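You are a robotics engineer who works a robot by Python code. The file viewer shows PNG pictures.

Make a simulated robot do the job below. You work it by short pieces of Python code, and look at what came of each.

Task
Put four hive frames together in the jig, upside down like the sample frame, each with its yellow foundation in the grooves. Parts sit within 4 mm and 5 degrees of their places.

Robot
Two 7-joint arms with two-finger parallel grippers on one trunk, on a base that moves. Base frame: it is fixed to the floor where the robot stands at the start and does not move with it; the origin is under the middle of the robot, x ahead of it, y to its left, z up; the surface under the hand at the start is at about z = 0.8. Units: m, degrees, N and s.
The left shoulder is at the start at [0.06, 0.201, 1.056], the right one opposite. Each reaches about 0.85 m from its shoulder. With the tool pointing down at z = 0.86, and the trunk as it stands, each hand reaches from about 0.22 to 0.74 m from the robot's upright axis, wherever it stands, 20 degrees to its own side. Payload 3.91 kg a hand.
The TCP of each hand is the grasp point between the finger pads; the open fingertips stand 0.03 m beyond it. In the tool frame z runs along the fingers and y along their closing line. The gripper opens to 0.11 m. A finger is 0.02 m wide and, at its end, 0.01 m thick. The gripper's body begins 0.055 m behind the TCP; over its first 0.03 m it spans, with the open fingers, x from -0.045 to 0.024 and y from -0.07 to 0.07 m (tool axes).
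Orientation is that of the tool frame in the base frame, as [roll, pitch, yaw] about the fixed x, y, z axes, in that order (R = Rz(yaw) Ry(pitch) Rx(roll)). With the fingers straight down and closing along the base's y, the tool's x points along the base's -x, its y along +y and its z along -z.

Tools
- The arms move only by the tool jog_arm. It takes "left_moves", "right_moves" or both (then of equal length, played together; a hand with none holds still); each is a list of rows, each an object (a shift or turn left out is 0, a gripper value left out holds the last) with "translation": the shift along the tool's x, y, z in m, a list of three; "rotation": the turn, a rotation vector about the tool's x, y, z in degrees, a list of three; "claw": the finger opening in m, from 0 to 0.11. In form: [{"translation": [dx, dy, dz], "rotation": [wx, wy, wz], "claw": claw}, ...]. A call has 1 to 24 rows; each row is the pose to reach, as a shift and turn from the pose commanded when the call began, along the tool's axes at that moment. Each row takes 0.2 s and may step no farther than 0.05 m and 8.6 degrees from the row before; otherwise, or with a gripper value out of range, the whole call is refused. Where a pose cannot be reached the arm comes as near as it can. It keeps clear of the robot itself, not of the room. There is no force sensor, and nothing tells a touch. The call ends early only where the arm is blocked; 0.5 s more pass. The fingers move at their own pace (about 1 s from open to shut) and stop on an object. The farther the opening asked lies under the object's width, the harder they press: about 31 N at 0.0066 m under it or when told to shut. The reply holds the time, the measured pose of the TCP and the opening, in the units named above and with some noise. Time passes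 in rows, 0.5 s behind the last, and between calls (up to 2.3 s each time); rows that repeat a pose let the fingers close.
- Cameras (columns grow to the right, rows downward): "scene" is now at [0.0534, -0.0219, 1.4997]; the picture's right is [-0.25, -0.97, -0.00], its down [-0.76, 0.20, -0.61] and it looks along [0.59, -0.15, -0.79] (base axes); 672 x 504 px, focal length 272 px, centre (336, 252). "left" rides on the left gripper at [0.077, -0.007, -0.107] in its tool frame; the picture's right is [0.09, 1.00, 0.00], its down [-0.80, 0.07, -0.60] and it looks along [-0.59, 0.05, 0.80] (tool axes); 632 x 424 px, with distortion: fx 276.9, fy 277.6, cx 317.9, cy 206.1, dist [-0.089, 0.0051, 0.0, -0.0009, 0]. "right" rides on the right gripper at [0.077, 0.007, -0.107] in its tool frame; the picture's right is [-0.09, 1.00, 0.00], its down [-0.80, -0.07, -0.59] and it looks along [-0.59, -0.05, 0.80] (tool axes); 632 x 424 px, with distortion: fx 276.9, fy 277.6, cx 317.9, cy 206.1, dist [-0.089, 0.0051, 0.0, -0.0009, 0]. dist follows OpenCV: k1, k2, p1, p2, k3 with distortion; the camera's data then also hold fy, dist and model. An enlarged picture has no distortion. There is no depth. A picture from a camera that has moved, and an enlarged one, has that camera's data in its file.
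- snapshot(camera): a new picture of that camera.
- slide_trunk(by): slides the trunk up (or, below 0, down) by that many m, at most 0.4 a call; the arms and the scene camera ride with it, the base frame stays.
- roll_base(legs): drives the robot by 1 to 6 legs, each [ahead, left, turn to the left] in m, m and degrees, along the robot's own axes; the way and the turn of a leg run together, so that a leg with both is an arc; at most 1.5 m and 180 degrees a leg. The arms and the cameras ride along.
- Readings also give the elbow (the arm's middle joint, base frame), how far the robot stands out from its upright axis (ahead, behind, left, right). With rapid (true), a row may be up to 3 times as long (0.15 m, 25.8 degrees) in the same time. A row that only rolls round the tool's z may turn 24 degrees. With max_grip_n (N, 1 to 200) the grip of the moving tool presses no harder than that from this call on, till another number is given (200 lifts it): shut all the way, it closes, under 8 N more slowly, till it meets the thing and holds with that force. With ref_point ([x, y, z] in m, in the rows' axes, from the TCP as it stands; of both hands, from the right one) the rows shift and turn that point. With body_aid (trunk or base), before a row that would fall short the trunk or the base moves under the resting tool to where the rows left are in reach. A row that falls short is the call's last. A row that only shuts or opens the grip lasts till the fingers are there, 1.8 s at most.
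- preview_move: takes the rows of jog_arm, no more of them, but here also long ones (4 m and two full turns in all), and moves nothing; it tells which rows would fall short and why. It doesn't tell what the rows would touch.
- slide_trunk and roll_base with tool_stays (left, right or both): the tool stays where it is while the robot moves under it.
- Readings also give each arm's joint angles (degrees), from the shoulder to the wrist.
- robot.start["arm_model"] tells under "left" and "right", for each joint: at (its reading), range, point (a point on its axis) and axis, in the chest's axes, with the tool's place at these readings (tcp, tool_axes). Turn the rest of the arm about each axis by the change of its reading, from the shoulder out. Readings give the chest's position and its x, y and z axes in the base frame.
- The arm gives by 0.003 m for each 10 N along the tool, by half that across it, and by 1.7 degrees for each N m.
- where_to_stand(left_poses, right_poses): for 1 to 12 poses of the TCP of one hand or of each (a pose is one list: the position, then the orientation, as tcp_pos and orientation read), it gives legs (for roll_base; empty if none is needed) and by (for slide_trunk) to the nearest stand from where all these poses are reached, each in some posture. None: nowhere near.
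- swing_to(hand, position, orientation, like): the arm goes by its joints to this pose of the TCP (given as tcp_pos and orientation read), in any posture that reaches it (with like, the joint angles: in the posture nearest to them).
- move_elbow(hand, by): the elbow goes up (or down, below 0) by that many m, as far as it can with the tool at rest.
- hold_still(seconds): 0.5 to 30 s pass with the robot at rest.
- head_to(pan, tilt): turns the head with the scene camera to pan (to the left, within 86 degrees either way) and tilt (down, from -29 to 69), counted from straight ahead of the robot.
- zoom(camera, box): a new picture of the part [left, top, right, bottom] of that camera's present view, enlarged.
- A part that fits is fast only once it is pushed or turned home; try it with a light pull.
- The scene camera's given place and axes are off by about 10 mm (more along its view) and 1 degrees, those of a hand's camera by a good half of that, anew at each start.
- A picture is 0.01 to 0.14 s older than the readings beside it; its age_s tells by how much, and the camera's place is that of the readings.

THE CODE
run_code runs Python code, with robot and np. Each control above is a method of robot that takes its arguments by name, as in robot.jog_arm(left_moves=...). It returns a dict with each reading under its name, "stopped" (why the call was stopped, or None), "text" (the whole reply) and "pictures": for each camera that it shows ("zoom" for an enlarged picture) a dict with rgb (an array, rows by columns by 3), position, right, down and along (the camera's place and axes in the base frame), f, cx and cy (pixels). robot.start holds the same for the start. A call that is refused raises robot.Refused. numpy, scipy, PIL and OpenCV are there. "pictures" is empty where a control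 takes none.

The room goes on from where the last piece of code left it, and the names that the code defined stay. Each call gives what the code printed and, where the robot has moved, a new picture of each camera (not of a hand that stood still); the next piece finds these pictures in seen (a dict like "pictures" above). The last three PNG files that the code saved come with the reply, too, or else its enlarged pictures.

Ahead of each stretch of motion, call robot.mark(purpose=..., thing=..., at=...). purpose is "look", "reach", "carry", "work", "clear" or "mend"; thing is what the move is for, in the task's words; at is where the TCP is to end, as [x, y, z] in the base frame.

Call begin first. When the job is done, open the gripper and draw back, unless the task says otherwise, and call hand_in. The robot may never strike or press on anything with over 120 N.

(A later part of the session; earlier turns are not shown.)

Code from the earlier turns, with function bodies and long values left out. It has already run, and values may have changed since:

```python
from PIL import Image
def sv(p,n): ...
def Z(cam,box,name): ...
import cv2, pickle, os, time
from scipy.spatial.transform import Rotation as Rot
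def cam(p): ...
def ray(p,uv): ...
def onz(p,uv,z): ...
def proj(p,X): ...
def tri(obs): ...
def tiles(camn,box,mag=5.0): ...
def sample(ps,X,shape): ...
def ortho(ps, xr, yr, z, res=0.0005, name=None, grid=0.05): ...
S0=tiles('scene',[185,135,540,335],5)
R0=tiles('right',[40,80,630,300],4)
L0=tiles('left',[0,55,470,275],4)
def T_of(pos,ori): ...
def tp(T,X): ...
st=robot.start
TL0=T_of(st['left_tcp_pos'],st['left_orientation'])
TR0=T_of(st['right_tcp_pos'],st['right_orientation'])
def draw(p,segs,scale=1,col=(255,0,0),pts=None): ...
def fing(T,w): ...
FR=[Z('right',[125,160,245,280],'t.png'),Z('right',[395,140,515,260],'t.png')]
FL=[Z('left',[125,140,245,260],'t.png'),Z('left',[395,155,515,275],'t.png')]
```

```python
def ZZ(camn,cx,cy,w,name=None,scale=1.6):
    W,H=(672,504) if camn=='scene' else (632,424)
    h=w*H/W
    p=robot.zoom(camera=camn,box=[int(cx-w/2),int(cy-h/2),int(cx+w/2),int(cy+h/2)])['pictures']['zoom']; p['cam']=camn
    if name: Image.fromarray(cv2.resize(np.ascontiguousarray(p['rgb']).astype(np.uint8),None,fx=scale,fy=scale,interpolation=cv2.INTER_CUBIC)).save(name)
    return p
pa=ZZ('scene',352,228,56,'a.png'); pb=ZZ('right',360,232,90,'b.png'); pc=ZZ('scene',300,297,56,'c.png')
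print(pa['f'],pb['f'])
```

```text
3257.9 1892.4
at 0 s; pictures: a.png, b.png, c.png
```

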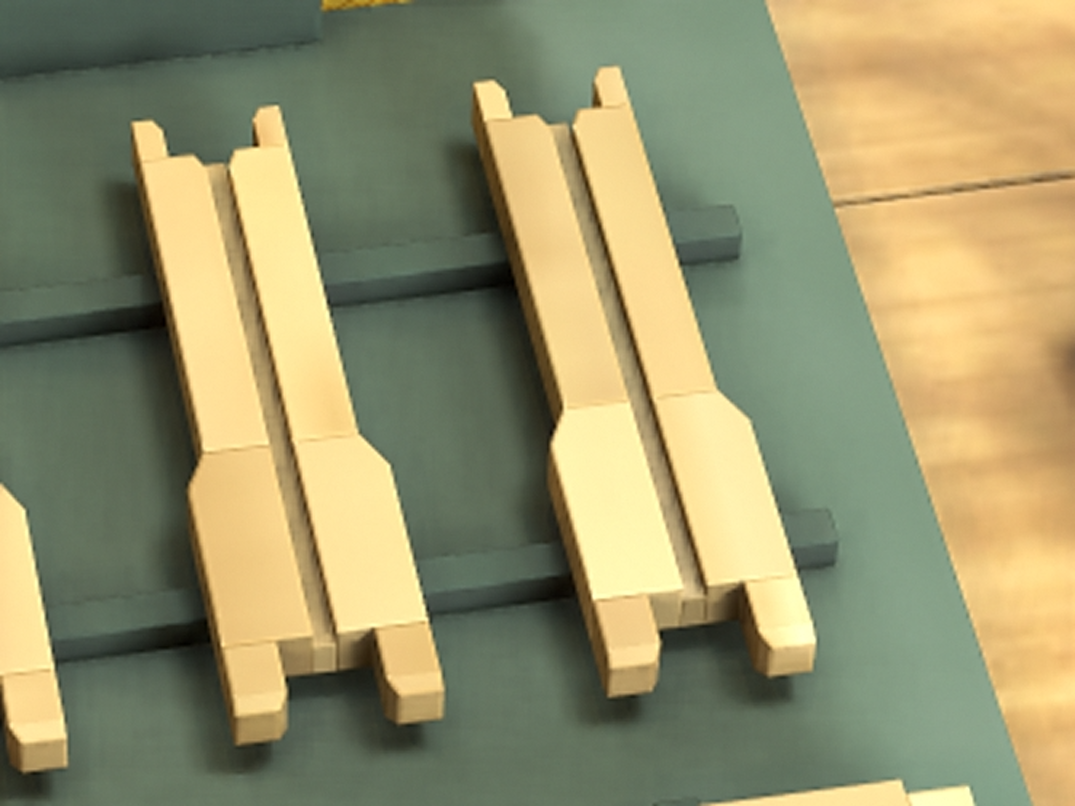

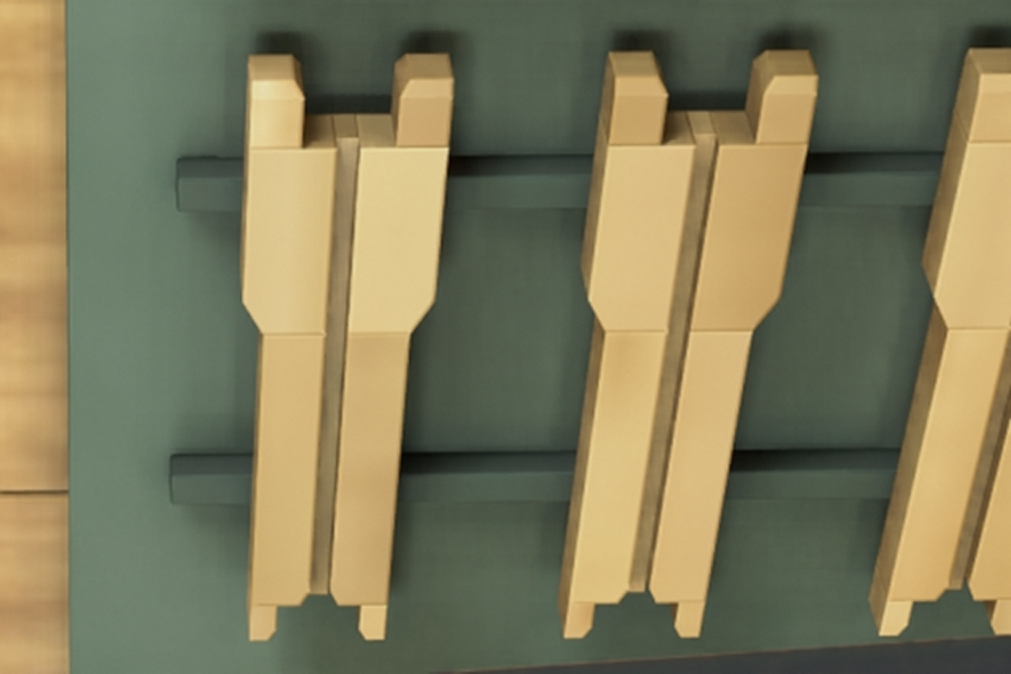

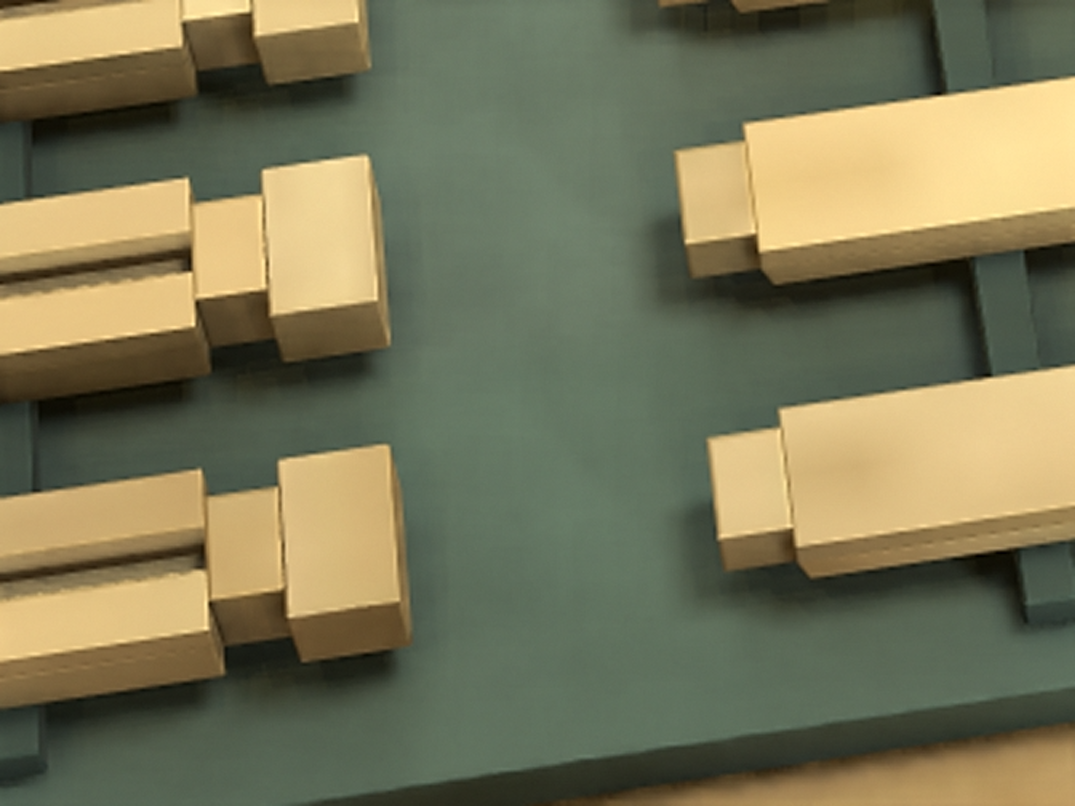

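```python
src=r'''
import numpy as np, cv2, time, pickle
from PIL import Image
from scipy.spatial import ConvexHull
from scipy.spatial.transform import Rotation as Rot
from scipy.ndimage import map_coordinates, gaussian_filter1d
def mkT(t=(0,0,0),R=None):
    T=np.eye(4);T[:3,3]=t
    if R is not None:T[:3,:3]=R
    return T
def RV(v): return cv2.Rodrigues(np.array(v,float))[0]
def Rx(a): return RV([np.radians(a),0,0])
def Ry(a): return RV([0,np.radians(a),0])
def Rz(a): return RV([0,0,np.radians(a)])
def inv(T): return mkT(-T[:3,:3].T@T[:3,3],T[:3,:3].T)
def tp(T,X): X=np.atleast_2d(np.array(X,float)); return X@T[:3,:3].T+T[:3,3]
def orth(R): u,s,v=np.linalg.svd(R); return u@v
def rvd(R): return np.degrees(Rot.from_matrix(R).as_rotvec())
def bx(x0,x1,y0,y1,z0,z1): return np.array([[x,y,z] for x in(x0,x1) for y in(y0,y1) for z in(z0,z1)],float)
def loft(*secs): return np.array([[x,y,s[4]] for s in secs for x in s[:2] for y in s[2:4]],float)
def m_tb(P):
    L,W,H,Li,nl,nw,gw,gd=[P['tb.'+k] for k in 'L W H Li nl nw gw gd'.split()];o=[]
    for s in(-1,1):
        o+=[bx(s*(Li/2+nl),s*L/2,-W/2,W/2,0,H),bx(s*Li/2,s*(Li/2+nl),-nw/2,nw/2,0,H),bx(-Li/2,Li/2,s*gw/2,s*W/2,0,H)]
    return o+[bx(-Li/2,Li/2,-gw/2,gw/2,0,H-gd)]
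def m_bb(P):
    L,W,H,Li,tw,th=[P['bb.'+k] for k in 'L W H Li tw th'.split()]
    return [bx(-Li/2,Li/2,-W/2,W/2,-H,0)]+[bx(s*Li/2,s*L/2,-tw/2,tw/2,-th,0) for s in(-1,1)]
def m_eb(P):
    L,T,W1,W2,f1,g1,z1,z2,f2,g2,gw,gd,cz,cy,cx,c2=[P['eb.'+k] for k in 'L T W1 W2 f1 g1 z1 z2 f2 g2 gw gd cz cy cx c2'.split()];o=[];t=T/2
    for s in(-1,1):
        o+=[loft((-t+cx,t-cx,s*(g1/2+cy),s*W1/2,0),(-t,t,s*g1/2,s*W1/2,cz),(-t,t,s*g1/2,s*W1/2,f1)),
            loft((-t,t,s*gw/2,s*W1/2,f1),(-t,t,s*gw/2,s*W1/2,z1),(-t,t,s*gw/2,s*W2/2,z2)),
            loft((-t,t,s*gw/2,s*W2/2,z2),(-t,t,s*gw/2,s*W2/2,L-f2-0.003),(-t,t,s*(gw/2+0.002),s*W2/2,L-f2)),
            loft((-t,t,s*g2/2,s*W2/2,L-f2),(-t,t,s*g2/2,s*W2/2,L-0.003),(-t,t,s*(g2/2+c2),s*W2/2,L))]
    return o+[bx(-t,t-gd,-gw/2,gw/2,f1,L-f2)]
def m_sh(P):
    W,H,T,c,c2=[P['sh.'+k] for k in 'W H T c c2'.split()]
    return [loft((-W/2+c,W/2-c,-T/2,T/2,0),(-W/2,W/2,-T/2,T/2,c),(-W/2,W/2,-T/2,T/2,H-c2),(-W/2+c2,W/2-c2,-T/2,T/2,H))]
def m_jig(P):
    L,W,H,r0,r1,rw,rh,p0,p1,pw,ph,pc,pcz,pit=[P['jig.'+k] for k in 'L W H r0 r1 rw rh p0 p1 pw ph pc pcz pit'.split()]
    o=[bx(-L/2,L/2,-W/2,W/2,-H,0)]
    for s in(-1,1):
        o.append(bx(s*r0,s*r1,-rw/2,rw/2,0,rh))
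        for k in range(5):
            y=(k-2)*pit;a=y-pw/2;b=y+pw/2
            if k==0:a=b-P['jig.pe']
            if k==4:b=a+P['jig.pe']
            o.append(loft((s*p0,s*p1,a,b,0),(s*p0,s*p1,a,b,ph-pcz),(s*p0,s*p1,a+pc,b-pc,ph)))
    return o
def m_mat(P): return [bx(-P['mat.L']/2,P['mat.L']/2,-P['mat.W']/2,P['mat.W']/2,-P['mat.H'],0)]
def m_grip(w):
    o=[bx(-0.045,0.026,-0.074,0.074,-0.12,-0.054)]
    for s in(-1,1): o+=[bx(-0.0108,0.0108,s*(w/2-0.0005),s*(w/2+0.0115),-0.055,0.0308),bx(-0.011,0.011,s*(w/2),s*(w/2+0.018),-0.055,0.002),bx(-0.014,0.014,s*(w/2-0.002),s*(w/2+0.022),-0.06,-0.04)]
    return o
MODELS=dict(tb=m_tb,bb=m_bb,eb=m_eb,sh=m_sh,jig=m_jig,mat=m_mat)
_pl={}
def planes(V):
    k=np.round(V,6).tobytes()
    if k not in _pl:
        if len(_pl)>20000:_pl.clear()
        E=ConvexHull(V).equations;u=[]
        for e in E:
            if not any(np.abs(e-f).max()<1e-5 for f in u):u.append(e)
        _pl[k]=np.array(u)
    return _pl[k]
def edges_of(pieces):
    out=[];off=0
    for V in pieces:
        E=planes(V);on=np.abs(V@E[:,:3].T+E[:,3])<2e-6
        for a in range(len(E)):
            for b in range(a):
                id=np.where(on[:,a]&on[:,b])[0]
                if len(id)>=2:
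                    d=V[id]@np.cross(E[a,:3],E[b,:3]);out.append((off+id[d.argmin()],off+id[d.argmax()]))
        off+=len(V)
    return np.array(out)
def addobj(name,kind,T,parent=None,share=None):
    keys={k:name+'.'+k for k in 'x y z rx ry rz'.split()}
    if share:keys.update(share)
    OBJ[name]=dict(kind=kind,R0=T[:3,:3].copy(),parent=parent,keys=keys)
    for k,v in zip('x y z rx ry rz'.split(),list(T[:3,3])+[0,0,0]):
        if not(share and k in share and keys[k] in P):P[keys[k]]=v
def objT(name,view=None,Q=None):
    Q=Q or P;o=OBJ[name];k=o['keys']
    T=mkT([Q[k['x']],Q[k['y']],Q[k['z']]],RV([Q[k['rx']],Q[k['ry']],Q[k['rz']]])@o['R0'])
    if o['parent'] and view is not None:
        T=(view['tool'][o['parent']] if o['parent'] in('left','right') else objT(o['parent'],view,Q))@T
    return T
D6='x y z rx ry rz'.split()
def k6(n,ks=None): return [n+'.'+k for k in (ks.split() if ks else D6)]
def dT(n,Q): 
    v=[Q.get(k,0.0) for k in k6(n)];return mkT(v[:3],RV(v[3:]))
def camT(v,Q=None):
    Q=Q or P;return v['T']@dT(v['cam'],Q)@dT(v['id'],Q)
def nomT(p): return mkT(p['position'],orth(np.array([p['right'],p['down'],p['along']],float).T))
def vproj(v,X,Q=None):
    q=tp(inv(camT(v,Q)),X);return q[:,:2]/np.maximum(q[:,2:],1e-3),q[:,2]
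def vray(v,n):
    T=camT(v);n=np.atleast_2d(n);d=np.c_[n,np.ones(len(n))]@T[:3,:3].T;return T[:3,3],d/np.linalg.norm(d,axis=1)[:,None]
def cast(o,d,bodies):
    t=np.full(len(d),9.0);nn=np.zeros((len(d),3));who=np.full(len(d),-1)
    for bi,(T,pcs) in enumerate(bodies):
        ol=tp(inv(T),o)[0];dl=d@T[:3,:3];A=np.vstack(pcs);dd=np.where(np.abs(dl)<1e-12,1e-12,dl)
        a=(A.min(0)-ol)/dd;b=(A.max(0)-ol)/dd
        id=np.where((np.minimum(a,b).max(1)<=np.maximum(a,b).min(1))&(np.maximum(a,b).min(1)>0))[0]
        if not len(id):continue
        for V in pcs:
            E=planes(V);den=dl[id]@E[:,:3].T;den=np.where(np.abs(den)<1e-12,1e-12,den);tt=-(E[:,:3]@ol+E[:,3])/den
            ti=np.where(den<0,tt,-9);to=np.where(den>0,tt,9).min(1);k=ti.argmax(1);ti=ti.max(1)
            h=(ti<to)&(ti>0)&(ti<t[id]);j=id[h];t[j]=ti[h];nn[j]=E[k[h],:3]@T[:3,:3].T;who[j]=bi
    return t,nn,who
def bodies_of(v,names):
    B=[(objT(n,v),MODELS[OBJ[n]['kind']](P)) for n in names]
    return B+[(v['tool'][h],m_grip(v['w'][h])) for h in('left','right')]
def vis_edges(v,names,step=0.002,eps=0.0003,allnames=None):
    alln=list(dict.fromkeys(list(names)+list(allnames if allnames is not None else v['objs'])));B=bodies_of(v,alln);out={}
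    for n in names:
        bi=alln.index(n);T,pcs=B[bi];V=np.vstack(pcs);E=edges_of(pcs);I=[]
        for i,j in E:
            l=np.linalg.norm(V[i]-V[j]);m=int(min(max(l/step,1),12+l/step/4))
            if l<0.0025:continue
            e=min(0.0009/l,0.3)
            for t in e+(1-2*e)*(np.arange(m)+0.5)/m:I.append((i,j,t))
        I=np.array(I);i=I[:,0].astype(int);j=I[:,1].astype(int);t=I[:,2:];W=tp(T,V);X=W[i]*(1-t)+W[j]*t
        u,z=vproj(v,X);e3=W[j]-W[i];e3/=np.linalg.norm(e3,axis=1)[:,None];tg=vproj(v,X+1e-4*e3)[0]-u;ln=np.linalg.norm(tg,axis=1)+1e-12;tg/=ln[:,None];nr=np.c_[-tg[:,1],tg[:,0]]
        o,d=vray(v,u);dist=np.linalg.norm(X-o,axis=1);e=(eps/np.maximum(z,0.02))[:,None]*0.3
        ta,na,wa=cast(o,vray(v,u-nr*e)[1],B);tb,nb,wb=cast(o,vray(v,u+nr*e)[1],B)
        ha=(np.abs(ta-dist)<0.0012)&(wa==bi);hb=(np.abs(tb-dist)<0.0012)&(wb==bi)
        ok=(ha|hb)&(np.minimum(ta,tb)>dist-0.0012)&(((na*nb).sum(1)<0.8)|(np.abs(ta-tb)>0.003))&(z>0.03)&(ln*z>0.25e-4)
        kinds=np.array([OBJ[a]['kind'] for a in alln]+['g','g','none'])
        other=np.where(ha,kinds[wb],kinds[wa]);sg=np.where(ha,1,-1)
        out[n]=dict(i=i[ok],j=j[ok],t=t[ok],u=u[ok],nr=(nr*sg[:,None])[ok],z=z[ok],other=other[ok],X=X[ok],tg=tg[ok])
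    return out
def vsample(v,U):
    # U: (n,...,2) normalized; one tile per first index
    out=np.full(U.shape[:-1]+(3,),np.nan);F=U.reshape(len(U),-1,2);best=np.full(len(U),-1.0);sel=np.full(len(U),-1)
    for k,p in enumerate(v['tiles']):
        h,w=p['rgb'].shape[:2];x=F[...,0]*p['f']+p['cx'];y=F[...,1]*p['f']+p['cy']
        m=np.minimum(np.minimum(x,w-x),np.minimum(y,h-y)).min(1);sc=np.where(m>2,min(p['f'],1700)+m*0.1,-1);b=sc>best;best[b]=sc[b];sel[b]=k
    for k,p in enumerate(v['tiles']):
        b=sel==k
        if b.any():
            co=[U[b][...,1]*p['f']+p['cy']-0.5,U[b][...,0]*p['f']+p['cx']-0.5]
            out[b]=np.stack([map_coordinates(p['rgb'][...,c].astype(np.float32),co,order=1) for c in range(3)],-1)
    return out
def measure(v,names,rng=0.002,sil=False,step=0.002,thr=10):
    M=[]
    for n,e in vis_edges(v,names,step).items():
        if not len(e['u']):continue
        ds=0.0003;K=int(np.ceil(rng/e['z'].min()/ds))+8;s=np.arange(-K,K+1)*ds
        U=e['u'][:,None,None]+s[None,:,None,None]*e['nr'][:,None,None]+(np.array([-1,0,1])*0.0004)[None,None,:,None]/e['z'][:,None,None,None]*e['tg'][:,None,None]
        C=vsample(v,U).mean(2);good=~np.isnan(C).any((1,2));C=np.nan_to_num(C)
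        G=gaussian_filter1d(C,2.0,axis=1,order=1)*7
        kind=OBJ[n]['kind'];onmat=(e['other']=='mat')&(kind!='mat')
        g=np.linalg.norm(G,axis=2)/1.7
        g=np.where(onmat[:,None],np.where(G[...,0]-0.5*G[...,1]<0,g,0),g)
        if sil: g=np.where(onmat[:,None],-(G[...,0]-G[...,1])*2,g)
        lim=(rng/e['z'])[:,None];pk=np.zeros_like(g,bool);pk[:,1:-1]=(g[:,1:-1]>=g[:,:-2])&(g[:,1:-1]>g[:,2:])
        sc=np.where(pk&(np.abs(s)<=lim),g*np.exp(-0.7*(s/lim)**2),0);k=np.clip(sc.argmax(1),1,2*K-1);r=np.arange(len(k))
        a,b,c=g[r,k-1],g[r,k],g[r,k+1];off=s[k]+ds*0.5*(a-c)/np.minimum(a-2*b+c,-1e-6)
        ok=good&(sc.max(1)>0)&(b>thr)
        ci=C[r,np.clip(k-7,0,2*K)]
        if kind!='mat': ok&=(ci[:,0]>ci[:,2]*1.2)&(ci[:,0]>ci[:,1]*1.02)
        if sil and kind in('tb','bb','eb'): ok&=onmat
        if ok.sum():M.append(dict(v=v,n=n,i=e['i'][ok],j=e['j'][ok],t=e['t'][ok],nr=e['nr'][ok],m=(e['u']+off[:,None]*e['nr'])[ok],z=e['z'][ok],w=np.clip(b[ok]/30,0.4,1)))
    return M
def m_res(m,Q,Vc):
    kind=OBJ[m['n']]['kind']
    if kind not in Vc:Vc[kind]=np.vstack(MODELS[kind](Q))
    V=Vc[kind];X=tp(objT(m['n'],m['v'],Q),V[m['i']]*(1-m['t'])+V[m['j']]*m['t'])
    return ((vproj(m['v'],X,Q)[0]-m['m'])*m['nr']).sum(1)*1000
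def m_deps(m):
    o=OBJ[m['n']];d=set(o['keys'].values())|set(k6(m['v']['cam']))|set(k6(m['v']['id']))
    if o['parent'] in OBJ:d|=set(OBJ[o['parent']]['keys'].values())
    return d|{k for k in P if k.startswith(o['kind']+'.')}
def solve(M,free,prior=None,extra=None,c=1.0,it=5,wM=0.5):
    # prior: {key:(mean,sigma)}; extra(Q)->residuals in sigmas; edge residuals in mrad
    free=list(dict.fromkeys(free));ix={k:i for i,k in enumerate(free)};prior=prior or {}
    for k in free:P.setdefault(k,0.0)
    deps=[[k for k in m_deps(m) if k in ix] for m in M]
    for _ in range(it):
        H=np.zeros((len(free),)*2);g=np.zeros(len(free));Vc={};Vk={}
        for m,dp in zip(M,deps):
            r=m_res(m,P,Vc);m['r']=r
            if not dp:continue
            J=np.zeros((len(r),len(dp)));kind=OBJ[m['n']]['kind']
            for a,k in enumerate(dp):
                o=P[k];P[k]=o+1e-6;J[:,a]=(m_res(m,P,Vk.setdefault(k,{}) if k.startswith(kind+'.') else Vc)-r)/1e-6;P[k]=o
            w=wM**2*m['w']/(1+(r/c)**2);id=[ix[k] for k in dp];H[np.ix_(id,id)]+=J.T@(J*w[:,None]);g[id]+=J.T@(w*r)
        if extra:
            r=extra(P);J=np.zeros((len(r),len(free)))
            for a,k in enumerate(free):
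                o=P[k];P[k]=o+1e-6;J[:,a]=(extra(P)-r)/1e-6;P[k]=o
            H+=J.T@J;g+=J.T@r
        for k,(mu,sd) in prior.items():
            if k in ix:H[ix[k],ix[k]]+=1/sd**2;g[ix[k]]+=(P[k]-mu)/sd**2
        H+=np.eye(len(free))*1e3;dx=-np.linalg.solve(H,g)
        for k,d in zip(free,dx):P[k]+=d
    sd=np.sqrt(np.diag(np.linalg.inv(H)));return dict(zip(free,sd))
def report(M,by='v'):
    D={};Vc={}
    for m in M:D.setdefault(m['v']['id'] if by=='v' else m['v']['id']+':'+m['n'],[]).append(m_res(m,P,Vc)*m['z'])
    print(' | '.join('%s n%d %.2fmm'%(k,len(np.concatenate(r)),np.median(np.abs(np.concatenate(r)))) for k,r in D.items()))
def vimage(v,n0,n1,f):
    w,h=np.round((np.array(n1)-n0)*f).astype(int);xx,yy=np.meshgrid((np.arange(w)+0.5)/f+n0[0],(np.arange(h)+0.5)/f+n0[1]);img=np.zeros((h,w,3),np.uint8);best=np.full((h,w),-1.0)
    for p in v['tiles']:
        H,W=p['rgb'].shape[:2];x=(xx*p['f']+p['cx']).astype(np.float32);y=(yy*p['f']+p['cy']).astype(np.float32)
        m=np.minimum(np.minimum(x,W-x),np.minimum(y,H-y));sc=np.where(m>1,min(p['f'],1700)+m*0.1,-1);k=sc>best
        if k.any():img[k]=cv2.remap(np.ascontiguousarray(p['rgb']).astype(np.uint8),x-0.5,y-0.5,cv2.INTER_CUBIC)[k];best[k]=sc[k]
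    return img
def show(v,names,file=None,around=None,size=1000,pad=0.008,dots=True):
    X=np.vstack([tp(objT(n,v),np.vstack(MODELS[OBJ[n]['kind']](P))) for n in names]) if around is None else np.atleast_2d(around)
    u,z=vproj(v,X);pd=pad/np.median(z);n0=np.maximum(u.min(0)-pd,[-1.3,-0.95]);n1=np.minimum(u.max(0)+pd,[1.3,0.95]);f=size/max((n1-n0)*[1,1.3])
    img=vimage(v,n0,n1,f);v['last']=(n0,f)
    if dots:
        for n,e in vis_edges(v,names,0.0007).items():
            for q in (e['u']-n0)*f-0.5:cv2.circle(img,tuple(np.round(q*16).astype(int)),10,(255,0,0) if OBJ[n]['kind']!='jig' else(0,255,255),-1,cv2.LINE_AA,4)
    if file:Image.fromarray(img).save(file)
    return img
def px2n(v,uv): n0,f=v['last'];return np.atleast_2d(np.array(uv,float))/f+n0
def hstack(ims,file):
    h=max(i.shape[0] for i in ims);Image.fromarray(np.hstack([np.pad(i,((0,h-i.shape[0]),(0,4),(0,0))) for i in ims])).save(file)
def vstack(ims,file):
    w=max(i.shape[1] for i in ims);Image.fromarray(np.vstack([np.pad(i,((0,4),(0,w-i.shape[1]),(0,0))) for i in ims])).save(file)
'''
open('lib.py','w').write(src);exec(src)
P={};OBJ={};VIEWS={}
Rr=orth(np.array([[-0.0861,0.9963,0.0003],[-0.8009,-0.069,-0.5947],[-0.5925,-0.0515,0.8039]]).T)
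Rl=orth(np.array([[0.0861,0.9963,-0.0003],[-0.8009,0.069,-0.5947],[-0.5925,0.0515,0.8039]]).T)
CT={'right':mkT([0.077,0.007,-0.107],Rr),'left':mkT([0.077,-0.007,-0.107],Rl)}
tool0={h:nomT(st['pictures'][h])@inv(CT[h]) for h in CT}
for h in CT: print(h,tool0[h].round(4))
def mkview(id,camn,tl,tool,w,objs):
    v=dict(id=id,cam=camn,T=nomT(tl[0]),tiles=list(tl),tool=dict(tool),w=dict(w),objs=list(objs));VIEWS[id]=v;return v
w0={'left':0.11,'right':0.11}
vS=mkview('S0','scene',S0,tool0,w0,[]);vR=mkview('R0','right',R0+FR+[pb],tool0,w0,[]);vL=mkview('L0','left',L0+FL,tool0,w0,[])
# first dimensions from the right camera
q=np.array([[250,78],[452,78],[302,97],[395,95],[250,149],[448,148],[243,300],[436,300],[261,334],[411,333],[251,605],[387,605],[277,606],[359,606],[250,640],[384,639],[335,149],[358,148]])/1.6
X=onz(pb,q,0.824);a=X[15]+X[14]-X[0]-X[1];a/=np.linalg.norm(a);b=np.cross([0,0,1],a);c0=(X[0]+X[1])/2
print(c0,np.degrees(np.arctan2(a[1],a[0])));print(np.round(np.c_[(X-c0)@a,(X-c0)@b]*1000,1))
```

```text
right [[-1.      0.     -0.      0.355 ]
 [-0.      1.      0.     -0.2696]
 [-0.     -0.     -1.      1.1406]
 [ 0.      0.      0.      1.    ]]
left [[-1.0000e+00 -2.2000e-03 -5.0000e-04  3.7410e-01]
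 [-2.2000e-03  1.0000e+00  1.0000e-03  4.9000e-02]
 [ 5.0000e-04  1.0000e-03 -1.0000e+00  1.1203e+00]
 [ 0.0000e+00  0.0000e+00  0.0000e+00  1.0000e+00]]
[ 0.59960835 -0.23559995  0.824     ] -4.193027143603095
[[ -0.2 -17.7]
 [  0.2  17.7]
 [  4.1  -8.4]
 [  3.8   7.9]
 [ 15.6 -17.2]
 [ 15.8  18. ]
 [ 51.1 -17.5]
 [ 51.6  18.2]
 [ 59.6 -13.9]
 [ 59.7  14.1]
 [132.3 -13.7]
 [132.6  13.6]
 [132.6  -8.4]
 [132.8   8. ]
 [142.5 -13.6]
 [142.5  13.6]
 [ 15.8  -2.1]
 [ 15.6   2. ]]
at 0 s; pictures: none, as the robot has not moved
```

```python
def setd(k,**kw):
    for a,b in kw.items():P[k+'.'+a]=b/1000
setd('eb',L=143,T=11,W1=36,W2=28,f1=17.5,g1=16.5,z1=52,z2=60,f2=10,g2=16.5,gw=4,gd=4,cz=4,cy=2,cx=2,c2=2)
setd('tb',L=256,W=26,H=18,Li=204,nl=11,nw=16,gw=4,gd=5)
setd('bb',L=226,W=22,H=13,Li=204,tw=16,th=10)
setd('mat',L=530,W=460,H=8)
ang=-4.6;Rm=Rz(ang)
addobj('mat','mat',mkT([0.623,0.013-0.035,0.808],Rz(ang-90)))
Rl_eb=np.array([[0,0,1],[0,-1,0],[1,0,0]],float).T  # local x->up, z->+x
for k in range(8):
    addobj('eb%d@m'%k,'eb',mkT(np.array([0.5996,-0.2356,0.8195])+Rm@[0,0.0642*k,0],Rm@Rl_eb),share={'z':'eb_z0'})
for k in range(4):
    addobj('bb%d@m'%k,'bb',mkT(np.array([0.418,-0.145,0.827])+Rm@[0.0495*k,0,0],Rz(ang-90)),share={'z':'bb_z0'})
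    addobj('tb%d@m'%k,'tb',mkT(np.array([0.437,0.137,0.814])+Rm@[0.0495*k,0,0],Rz(ang-90)),share={'z':'tb_z0'})
parts=[n for n in OBJ if n!='mat']
for v in(vS,vR,vL):v['objs']=parts+['mat']
FP={'right':[(FR[0],(618,68),1,-1),(FR[0],(669,207),-1,-1),(FR[1],(220,87),1,1),(FR[1],(203,240),-1,1)],
    'left':[(FL[0],(643,69),1,-1),(FL[0],(669,228),-1,-1),(FL[1],(280,72),1,1),(FL[1],(229,219),-1,1)]}
P.update({'f.h':0.0555,'f.w':0.0098,'f.z':0.0298})
def nrm(p,uv,s=1): return np.array([(uv[0]/s-p['cx'])/p['f'],(uv[1]/s-p['cy'])/p['f']])
def ex_fing(Q):
    r=[]
    for h,L in FP.items():
        Ti=inv(CT[h]@dT(h,Q))
        for p,uv,sx,sy in L:
            q=tp(Ti,[sx*Q['f.w'],sy*Q['f.h'],Q['f.z']])[0];r+=list((q[:2]/q[2]-nrm(p,uv,1.5))/0.0012)
    return np.array(r)
PRI={'f.h':(0.0555,0.0005),'f.w':(0.0098,0.0005),'f.z':(0.0298,0.0004)}
for c,s in(('left',0.5),('right',0.5),('scene',1)):
    for k in 'xyz':PRI[c+'.'+k]=(0,0.008*s);PRI[c+'.r'+k]=(0,np.radians(0.9*s))
solve([],k6('left')+k6('right')+['f.h','f.w','f.z'],PRI,ex_fing)
print(ex_fing(P).round(1),{k:round(P[k],4) for k in k6('left')+k6('right')+['f.h','f.w','f.z']})
show(vR,parts,'a.png');show(vL,parts,'b.png');show(vS,parts,'c.png');
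```

```text
[-0.5 -0.9  0.6  0.7  0.2  0.4 -0.2 -0.2  0.7  0.2 -0.7 -0.2 -0.   0.2
  0.  -0.3] {'left.x': np.float64(0.0003), 'left.y': np.float64(-0.0016), 'left.z': np.float64(0.0032), 'left.rx': np.float64(0.0009), 'left.ry': np.float64(-0.0019), 'left.rz': np.float64(-0.0001), 'right.x': np.float64(0.0043), 'right.y': np.float64(-0.0029), 'right.z': np.float64(-0.0012), 'right.rx': np.float64(0.0017), 'right.ry': np.float64(0.0008), 'right.rz': np.float64(0.0076), 'f.h': np.float64(0.0556), 'f.w': np.float64(0.0096), 'f.z': np.float64(0.0298)}
at 0 s; pictures: a.png, b.png, c.png
```

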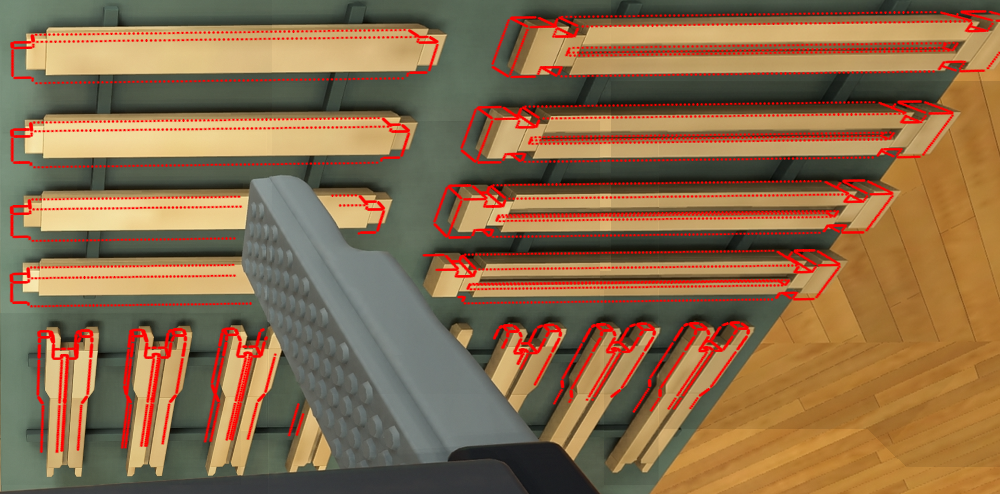

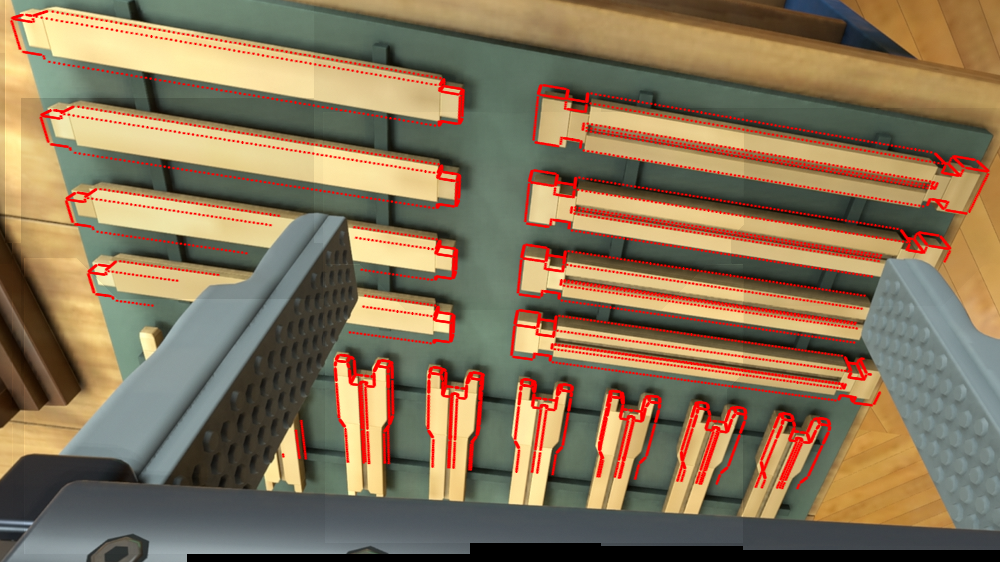

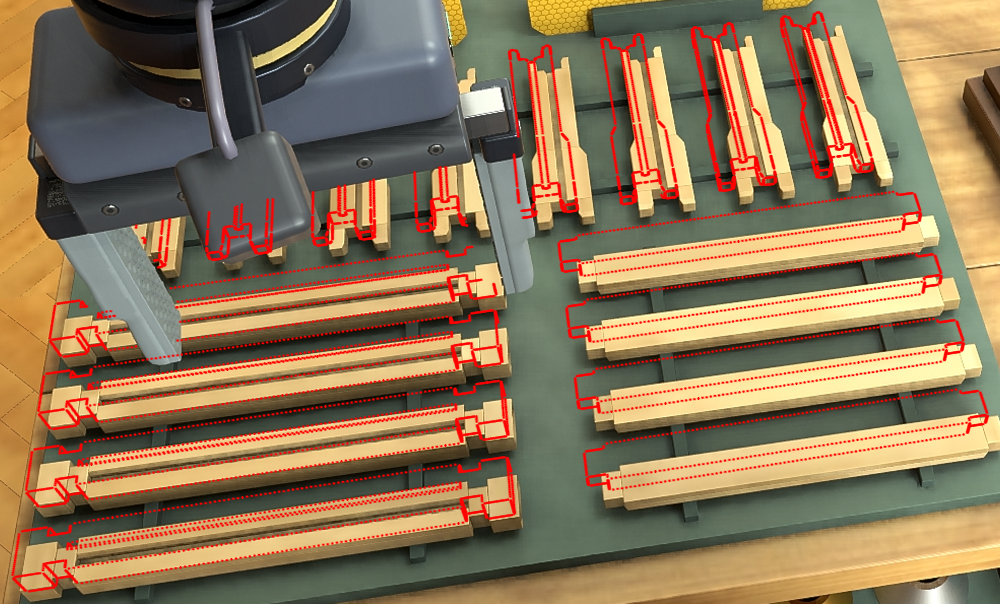

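```python
src=src.replace("bx(-0.045,0.026,-0.074,0.074,-0.12,-0.054)","bx(-0.045,0.0235,-0.074,0.074,-0.12,-0.0555)");exec(src);open('lib.py','w').write(src)
P['scene.rx']=0.018;P['scene.ry']=-0.013
print(vproj(vS,objT('bb0@m')[:3,3])[0]*vS['last'][1]-vS['last'][0]*vS['last'][1])
camk=k6('left')+k6('right')+k6('scene')+['f.h','f.w','f.z']
posek=[k for n in parts for k in k6(n,'x y rz')]+['eb_z0','bb_z0','tb_z0']
dimk=[k for k in P if k[:3] in('eb.','tb.','bb.')]
for k in dimk:PRI[k]=(P[k],0.002)
t=time.time()
for rng in(0.011,0.008,0.005,0.003):
    M=sum([measure(v,parts,rng,sil=True,step=0.003) for v in(vS,vR,vL)],[])
    pr=dict(PRI);pr.update({k:(P[k],0.004 if k[-2:]!='rz' else 0.01) for k in posek})
    sd=solve(M,camk+posek+(dimk if rng<0.006 else []),pr,ex_fing,c=rng*600,it=3,wM=0.3);report(M)
print(time.time()-t)
show(vR,parts,'a.png');show(vL,parts,'b.png');show(vS,parts,'c.png');
```

```text
[[805.78317007 458.46615789]]
S0 n1130 0.65mm | R0 n1000 0.55mm | L0 n1175 0.33mm
S0 n764 0.23mm | R0 n630 0.17mm | L0 n737 0.18mm
S0 n726 0.13mm | R0 n621 0.11mm | L0 n735 0.09mm
S0 n890 0.12mm | R0 n774 0.11mm | L0 n977 0.12mm
9.033161163330078
at 0 s; pictures: a.png, b.png, c.png
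```

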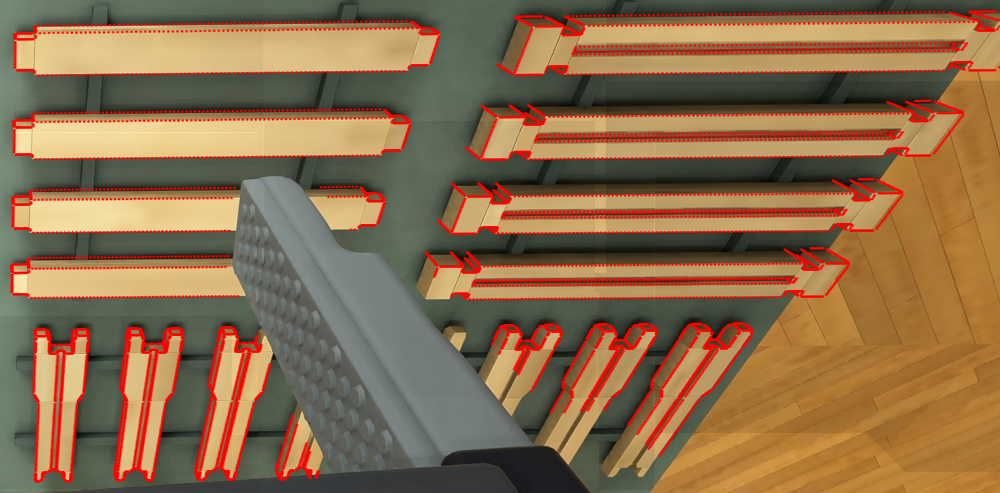

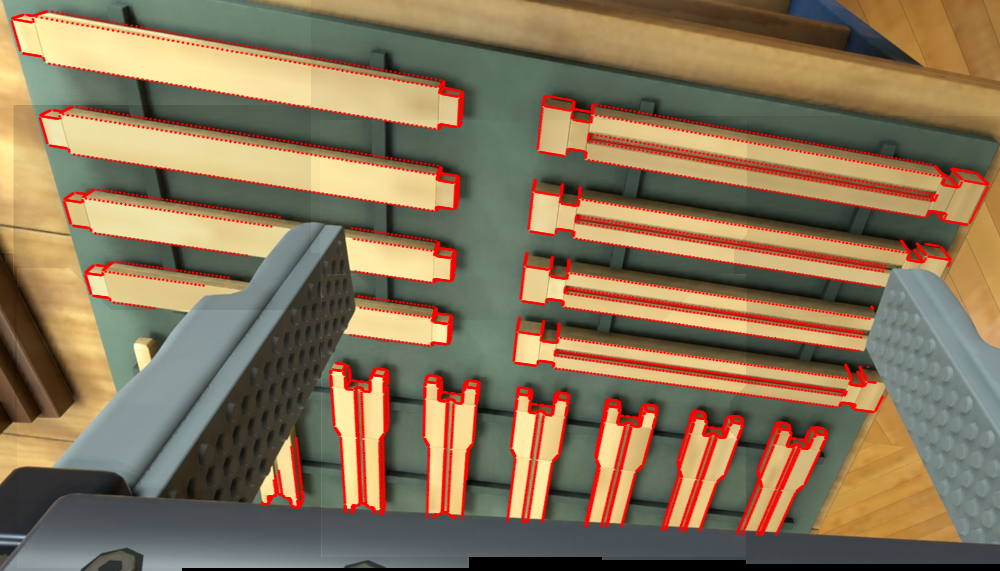

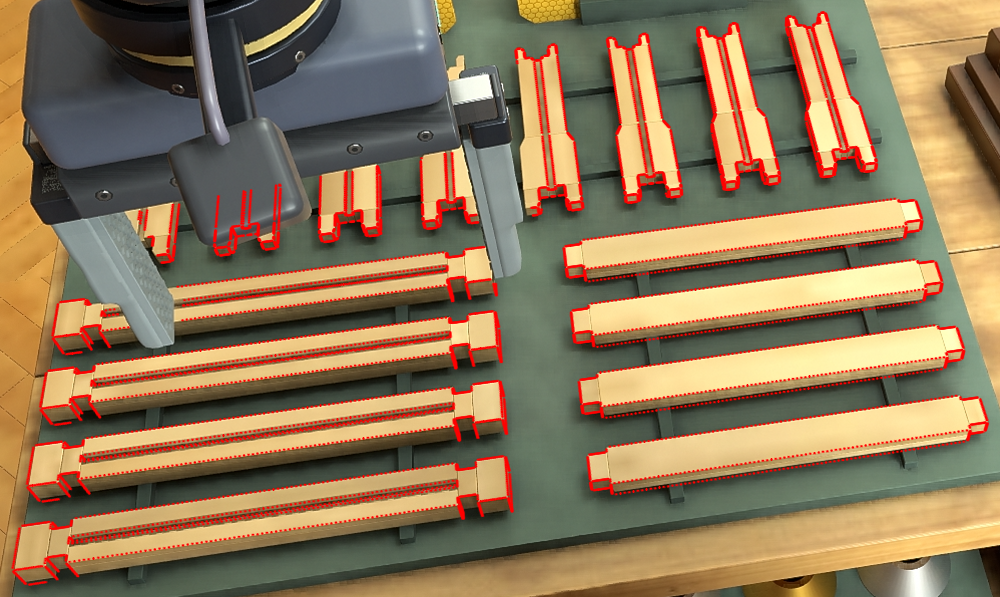

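```python
def pp(keys,sd=None):
    print(', '.join('%s=%.2f%s'%(k,np.degrees(P[k]) if k.split('.')[-1] in('rx','ry','rz') else P[k]*1000,'' if sd is None or k not in sd else '(%.2f)'%(np.degrees(sd[k]) if k.split('.')[-1] in('rx','ry','rz') else sd[k]*1000)) for k in keys))
P['mat.z']=P['tb_z0']-0.007
for rng in(0.003,0.002,0.0012,0.001):
    M=sum([measure(v,parts,rng,sil=rng>0.0025,step=0.003) for v in(vS,vR,vL)],[])
    pr=dict(PRI);pr.update({k:(P[k],0.004 if k[-2:]!='rz' else 0.01) for k in posek})
    sd=solve(M,camk+posek+dimk,pr,ex_fing,c=max(rng*400,0.4),it=3,wM=0.5);report(M)
pp(camk,sd);pp(dimk,sd);pp(['eb_z0','bb_z0','tb_z0'],sd);print(ex_fing(P).round(1))
def vortho(v,xr,yr,z,res,name=None,grid=0.05):
    T=camT(v);ps=[dict(p,position=T[:3,3],right=T[:3,0],down=T[:3,1],along=T[:3,2]) for p in v['tiles']]
    return ortho(ps,xr,yr,z,res,name,grid)
def v_onz(v,uv,z):
    o,d=vray(v,px2n(v,uv));return o+d*((z-o[2])/d[:,2])[:,None]
J=np.array([[0.42,-0.31,0.8],[0.7,-0.31,0.83],[0.42,-0.65,0.8],[0.7,-0.65,0.83]])
show(vR,[],'a.png',around=J,dots=False);lastR=vR['last'];show(vS,[],'b.png',around=J,dots=False);lastS=vS['last']
show(vS,[],'c.png',around=[[0.74,0.05,0.8],[0.88,0.05,0.95],[0.74,-0.3,0.8],[0.85,-0.3,0.95]],dots=False);
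```

```text
S0 n1185 0.10mm | R0 n1067 0.10mm | L0 n1238 0.10mm
S0 n2764 0.10mm | R0 n2773 0.10mm | L0 n2854 0.11mm
S0 n2523 0.09mm | R0 n2610 0.09mm | L0 n2611 0.08mm
S0 n2329 0.09mm | R0 n2477 0.08mm | L0 n2403 0.07mm
left.x=-0.31(0.21), left.y=-2.29(0.36), left.z=3.65(0.98), left.rx=-0.18(0.09), left.ry=0.10(0.06), left.rz=0.10(0.04), right.x=5.81(0.16), right.y=-3.64(0.34), right.z=-0.03(1.01), right.rx=-0.15(0.08), right.ry=-0.47(0.04), right.rz=0.42(0.04), scene.x=-9.21(1.20), scene.y=-0.88(1.33), scene.z=18.66(1.04), scene.rx=0.47(0.11), scene.ry=-0.23(0.09), scene.rz=-0.22(0.05), f.h=55.33(0.34), f.w=9.60(0.09), f.z=29.71(0.39)
eb.L=141.48(0.56), eb.T=9.55(0.16), eb.W1=35.27(0.11), eb.W2=27.27(0.11), eb.f1=14.31(0.19), eb.g1=16.60(0.20), eb.z1=50.54(0.62), eb.z2=58.84(0.70), eb.f2=10.22(0.60), eb.g2=16.69(0.42), eb.gw=4.10(0.17), eb.gd=0.13(0.22), eb.cz=3.48(0.81), eb.cy=1.64(0.24), eb.cx=1.11(0.18), eb.c2=1.77(0.99), tb.L=252.39(0.37), tb.W=25.25(0.09), tb.H=13.68(0.14), tb.Li=200.33(0.36), tb.nl=10.49(0.16), tb.nw=16.27(0.18), tb.gw=2.11(0.14), tb.gd=3.01(0.21), bb.L=221.56(0.27), bb.W=22.33(0.10), bb.H=9.88(0.20), bb.Li=200.28(0.32), bb.tw=16.23(0.20), bb.th=9.77(0.38)
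eb_z0=819.49(1.16), bb_z0=824.02(1.06), tb_z0=814.74(1.08)
[-1.1 -0.6  0.6  0.8  0.7 -0.   0.6 -0.2  0.8  0.8 -0.5  0.2 -0.6 -0.2
 -0.6 -1. ]
at 0 s; pictures: a.png, b.png, c.png
```

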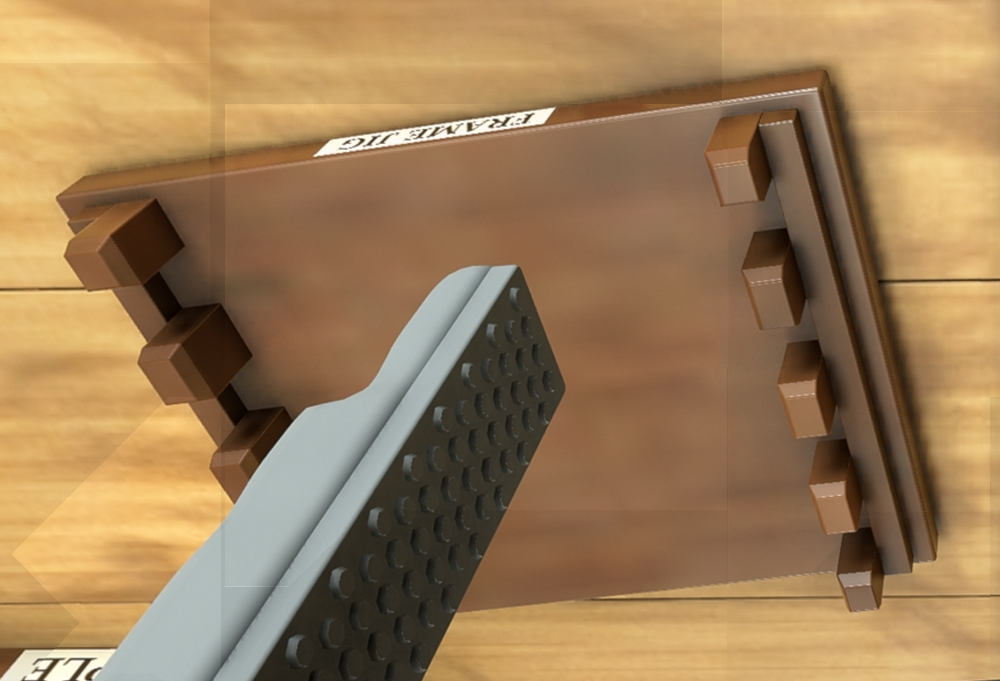

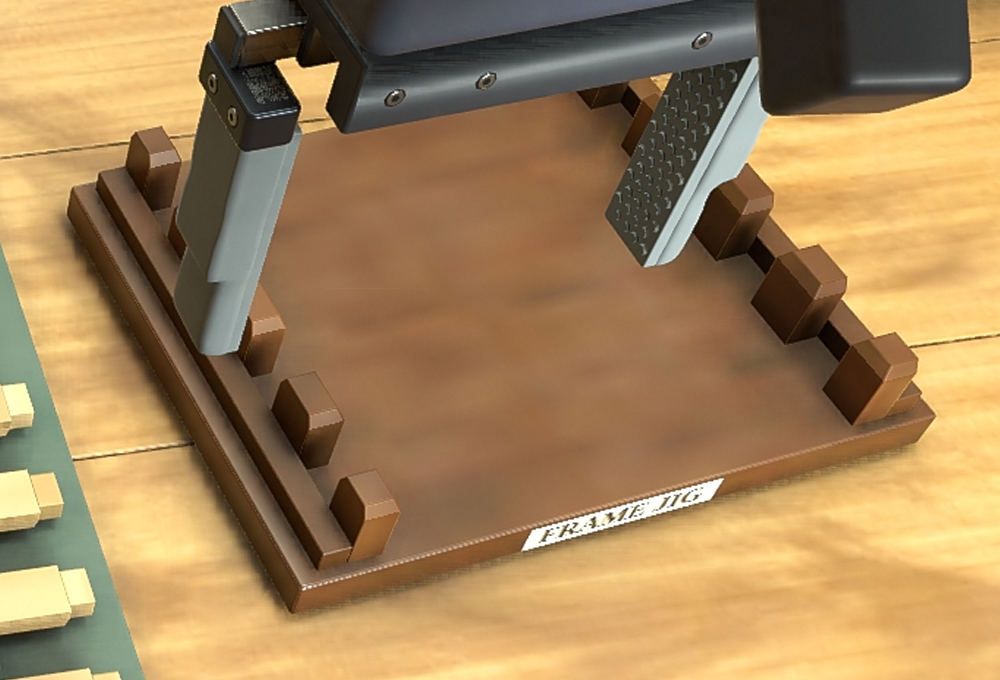

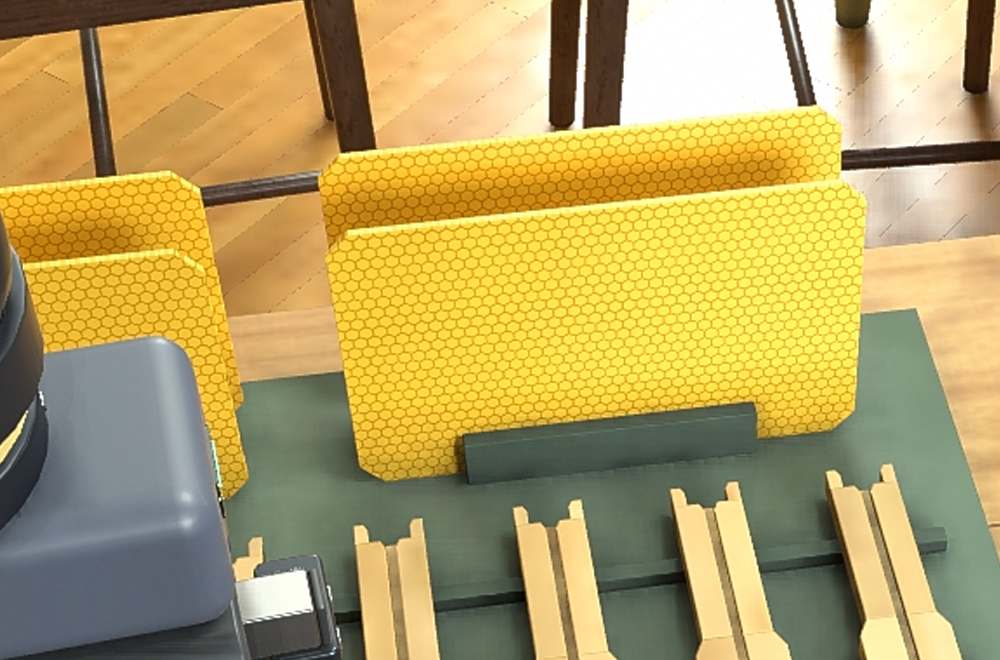

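```python
print(v_onz(vS,[[385,480],[830,430],[916,309],[468,484],[757,453],[232,497]],0.808).round(4))
lastSh=vS['last']
def vtri(obs):
    A=np.zeros((3,3));b=np.zeros(3);L=[]
    for v,uv in obs:
        o,d=vray(v,px2n(v,uv));d=d[0];M=np.eye(3)-np.outer(d,d);A+=M;b+=M@o;L.append((o,M))
    X=np.linalg.solve(A,b); return X,max(np.linalg.norm(M@(X-o)) for o,M in L)
def onplane(v,uv,p0,n):
    o,d=vray(v,px2n(v,uv));return o+d*(((p0-o)@n)/(d@n))[:,None]
B=v_onz(vS,[[385,480],[830,430]],0.808);e=B[0]-B[1];e/=np.linalg.norm(e);n=np.cross(e,[0,0,1])
X=onplane(vS,[[385,480],[830,430],[361,467],[856,411],[327,252],[866,198],[348,231],[843,180],[464,435],[754,403]],B[0],n)
print(n,np.c_[(X-B.mean(0))@e,X[:,2]].round(4),B.mean(0))
print(v_onz(vS,[[348,231],[843,180],[342,153],[817,106],[175,249],[172,171]],X[6:8,2].mean()).round(4))
vS['last']=lastS;vR['last']=lastR
L=[((820,90),(300,588)),((57,197),(934,415)),((935,560),(73,186)),((826,69),(295,612)),((755,160),(358,508)),((711,166),(392,500)),((765,202),(341,477)),((722,206),(375,469)),((757,114),(353,563)),((716,120),(383,556)),((797,124),(320,555)),((762,127),(352,548)),((912,571),(98,174)),((876,609),(131,132)),((849,611),(162,126)),((789,325),(287,378)),((761,329),(315,372))]
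XJ=np.array([np.r_[vtri([(vR,a),(vS,b)])] for a,b in L])
ex=XJ[1,:3]-XJ[0,:3];ex[2]=0;LJ=np.linalg.norm(ex);ex/=LJ;ey=np.cross([0,0,1],ex);cJ=(XJ[1,:3]+XJ[2,:3])/2
print(cJ,np.degrees(np.arctan2(ex[1],ex[0])));print((np.c_[(XJ[:,:3]-cJ)@ex,(XJ[:,:3]-cJ)@ey,XJ[:,2],XJ[:,3]]*1000).round(1))
```

```text
[[ 0.7967 -0.0603  0.808 ]
 [ 0.7804 -0.2465  0.808 ]
 [ 0.8464 -0.3048  0.808 ]
 [ 0.7859 -0.093   0.808 ]
 [ 0.7744 -0.2131  0.808 ]
 [ 0.8023  0.0021  0.808 ]]
[ 0.99619257 -0.08718006  0.        ] [[ 0.0935  0.808 ]
 [-0.0935  0.808 ]
 [ 0.1023  0.8166]
 [-0.1042  0.817 ]
 [ 0.1022  0.9252]
 [-0.1031  0.9246]
 [ 0.0933  0.9337]
 [-0.0937  0.934 ]
 [ 0.0591  0.8277]
 [-0.0608  0.8276]] [ 0.78857448 -0.15338286  0.808     ]
[[ 0.7965 -0.0604  0.9338]
 [ 0.7806 -0.2468  0.9338]
 [ 0.8443 -0.0655  0.9338]
 [ 0.8283 -0.2501  0.9338]
 [ 0.8018  0.0029  0.9338]
 [ 0.8492 -0.0011  0.9338]]
[ 0.56102586 -0.48237996  0.82018472] -88.03582933111288
[[-1.452e+02 -1.173e+02  8.143e+02  3.000e-01]
 [ 1.488e+02 -1.173e+02  8.233e+02  8.000e-01]
 [-1.488e+02  1.173e+02  8.171e+02  3.000e-01]
 [-1.468e+02 -1.210e+02  8.029e+02  1.000e-01]
 [-1.247e+02 -1.088e+02  8.502e+02  3.000e-01]
 [-1.077e+02 -1.068e+02  8.462e+02  4.000e-01]
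 [-1.239e+02 -9.250e+01  8.496e+02  1.000e-01]
 [-1.077e+02 -9.170e+01  8.474e+02  3.000e-01]
 [-1.201e+02 -1.124e+02  8.156e+02  3.000e-01]
 [-1.021e+02 -1.086e+02  8.075e+02  0.000e+00]
 [-1.361e+02 -1.104e+02  8.251e+02  3.000e-01]
 [-1.239e+02 -1.122e+02  8.279e+02  5.000e-01]
 [-1.388e+02  1.142e+02  8.258e+02  2.000e-01]
 [-1.214e+02  1.216e+02  8.412e+02  2.000e-01]
 [-1.115e+02  1.123e+02  8.507e+02  0.000e+00]
 [-1.186e+02 -3.660e+01  8.436e+02  7.000e-01]
 [-1.089e+02 -3.980e+01  8.487e+02  2.000e-01]]
at 0 s; pictures: none, as the robot has not moved
```

```python
zz=[.815,.815,.815,.80,.848,.848,.848,.848,.815,.815,.825,.825,.825,.848,.848,.848,.848]
XJ=np.array([v_onz(vR,a,z)[0] for (a,b),z in zip(L,zz)])
ey=XJ[2]-XJ[0];ey/=np.linalg.norm(ey);ex=np.cross(ey,[0,0,1]);cJ=(XJ[1]+XJ[2])/2
print(cJ,np.degrees(np.arctan2(ex[1],ex[0])));print((np.c_[(XJ[:,:3]-cJ)@ex,(XJ[:,:3]-cJ)@ey,XJ[:,2]]*1000).round(1))
X=v_onz(vS,[[1,1]],0.8)
addobj('jig','jig',mkT(cJ,np.array([ex,ey,[0,0,1]]).T))
setd('jig',L=298,W=238,H=15,r0=127,r1=139,rw=230,rh=10,p0=112,p1=126,pw=29,pe=22,ph=33,pc=3,pcz=6,pit=55)
setd('sh',W=205,H=126,T=2.5,c=9,c2=9)
for k,c in enumerate([(0.7886,-0.1534),(0.8365,-0.1576),(0.8105,0.096),(0.858,0.092)]):
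    addobj('sh%d@m'%k,'sh',mkT([c[0],c[1],0.808],Rz(-95)),share={'z':'sh_z0'})
sheets=['sh%d@m'%k for k in range(4)]
for v in(vS,vR,vL):v['objs']=parts+['mat','jig']+sheets
hstack([show(vR,['jig'],size=800),show(vS,['jig'],size=800)],'a.png');show(vL,['jig'],'b.png',size=700);show(vS,['mat']+sheets,'c.png',size=1300);
```

```text
[ 0.56355147 -0.48681461  0.815     ] -87.26474503984977
[[-151.4 -118.2  815. ]
 [ 151.4 -118.5  815. ]
 [-151.4  118.5  815. ]
 [-152.3 -120.3  800. ]
 [-130.  -108.7  848. ]
 [-114.1 -108.8  848. ]
 [-129.2  -92.5  848. ]
 [-113.5  -93.2  848. ]
 [-126.1 -112.5  815. ]
 [-110.4 -112.4  815. ]
 [-142.2 -110.5  825. ]
 [-129.3 -111.2  825. ]
 [-141.5  114.8  825. ]
 [-126.2  114.5  848. ]
 [-113.7  114.   848. ]
 [-124.8  -40.7  848. ]
 [-113.7  -40.4  848. ]]
at 0 s; pictures: a.png, b.png, c.png
```

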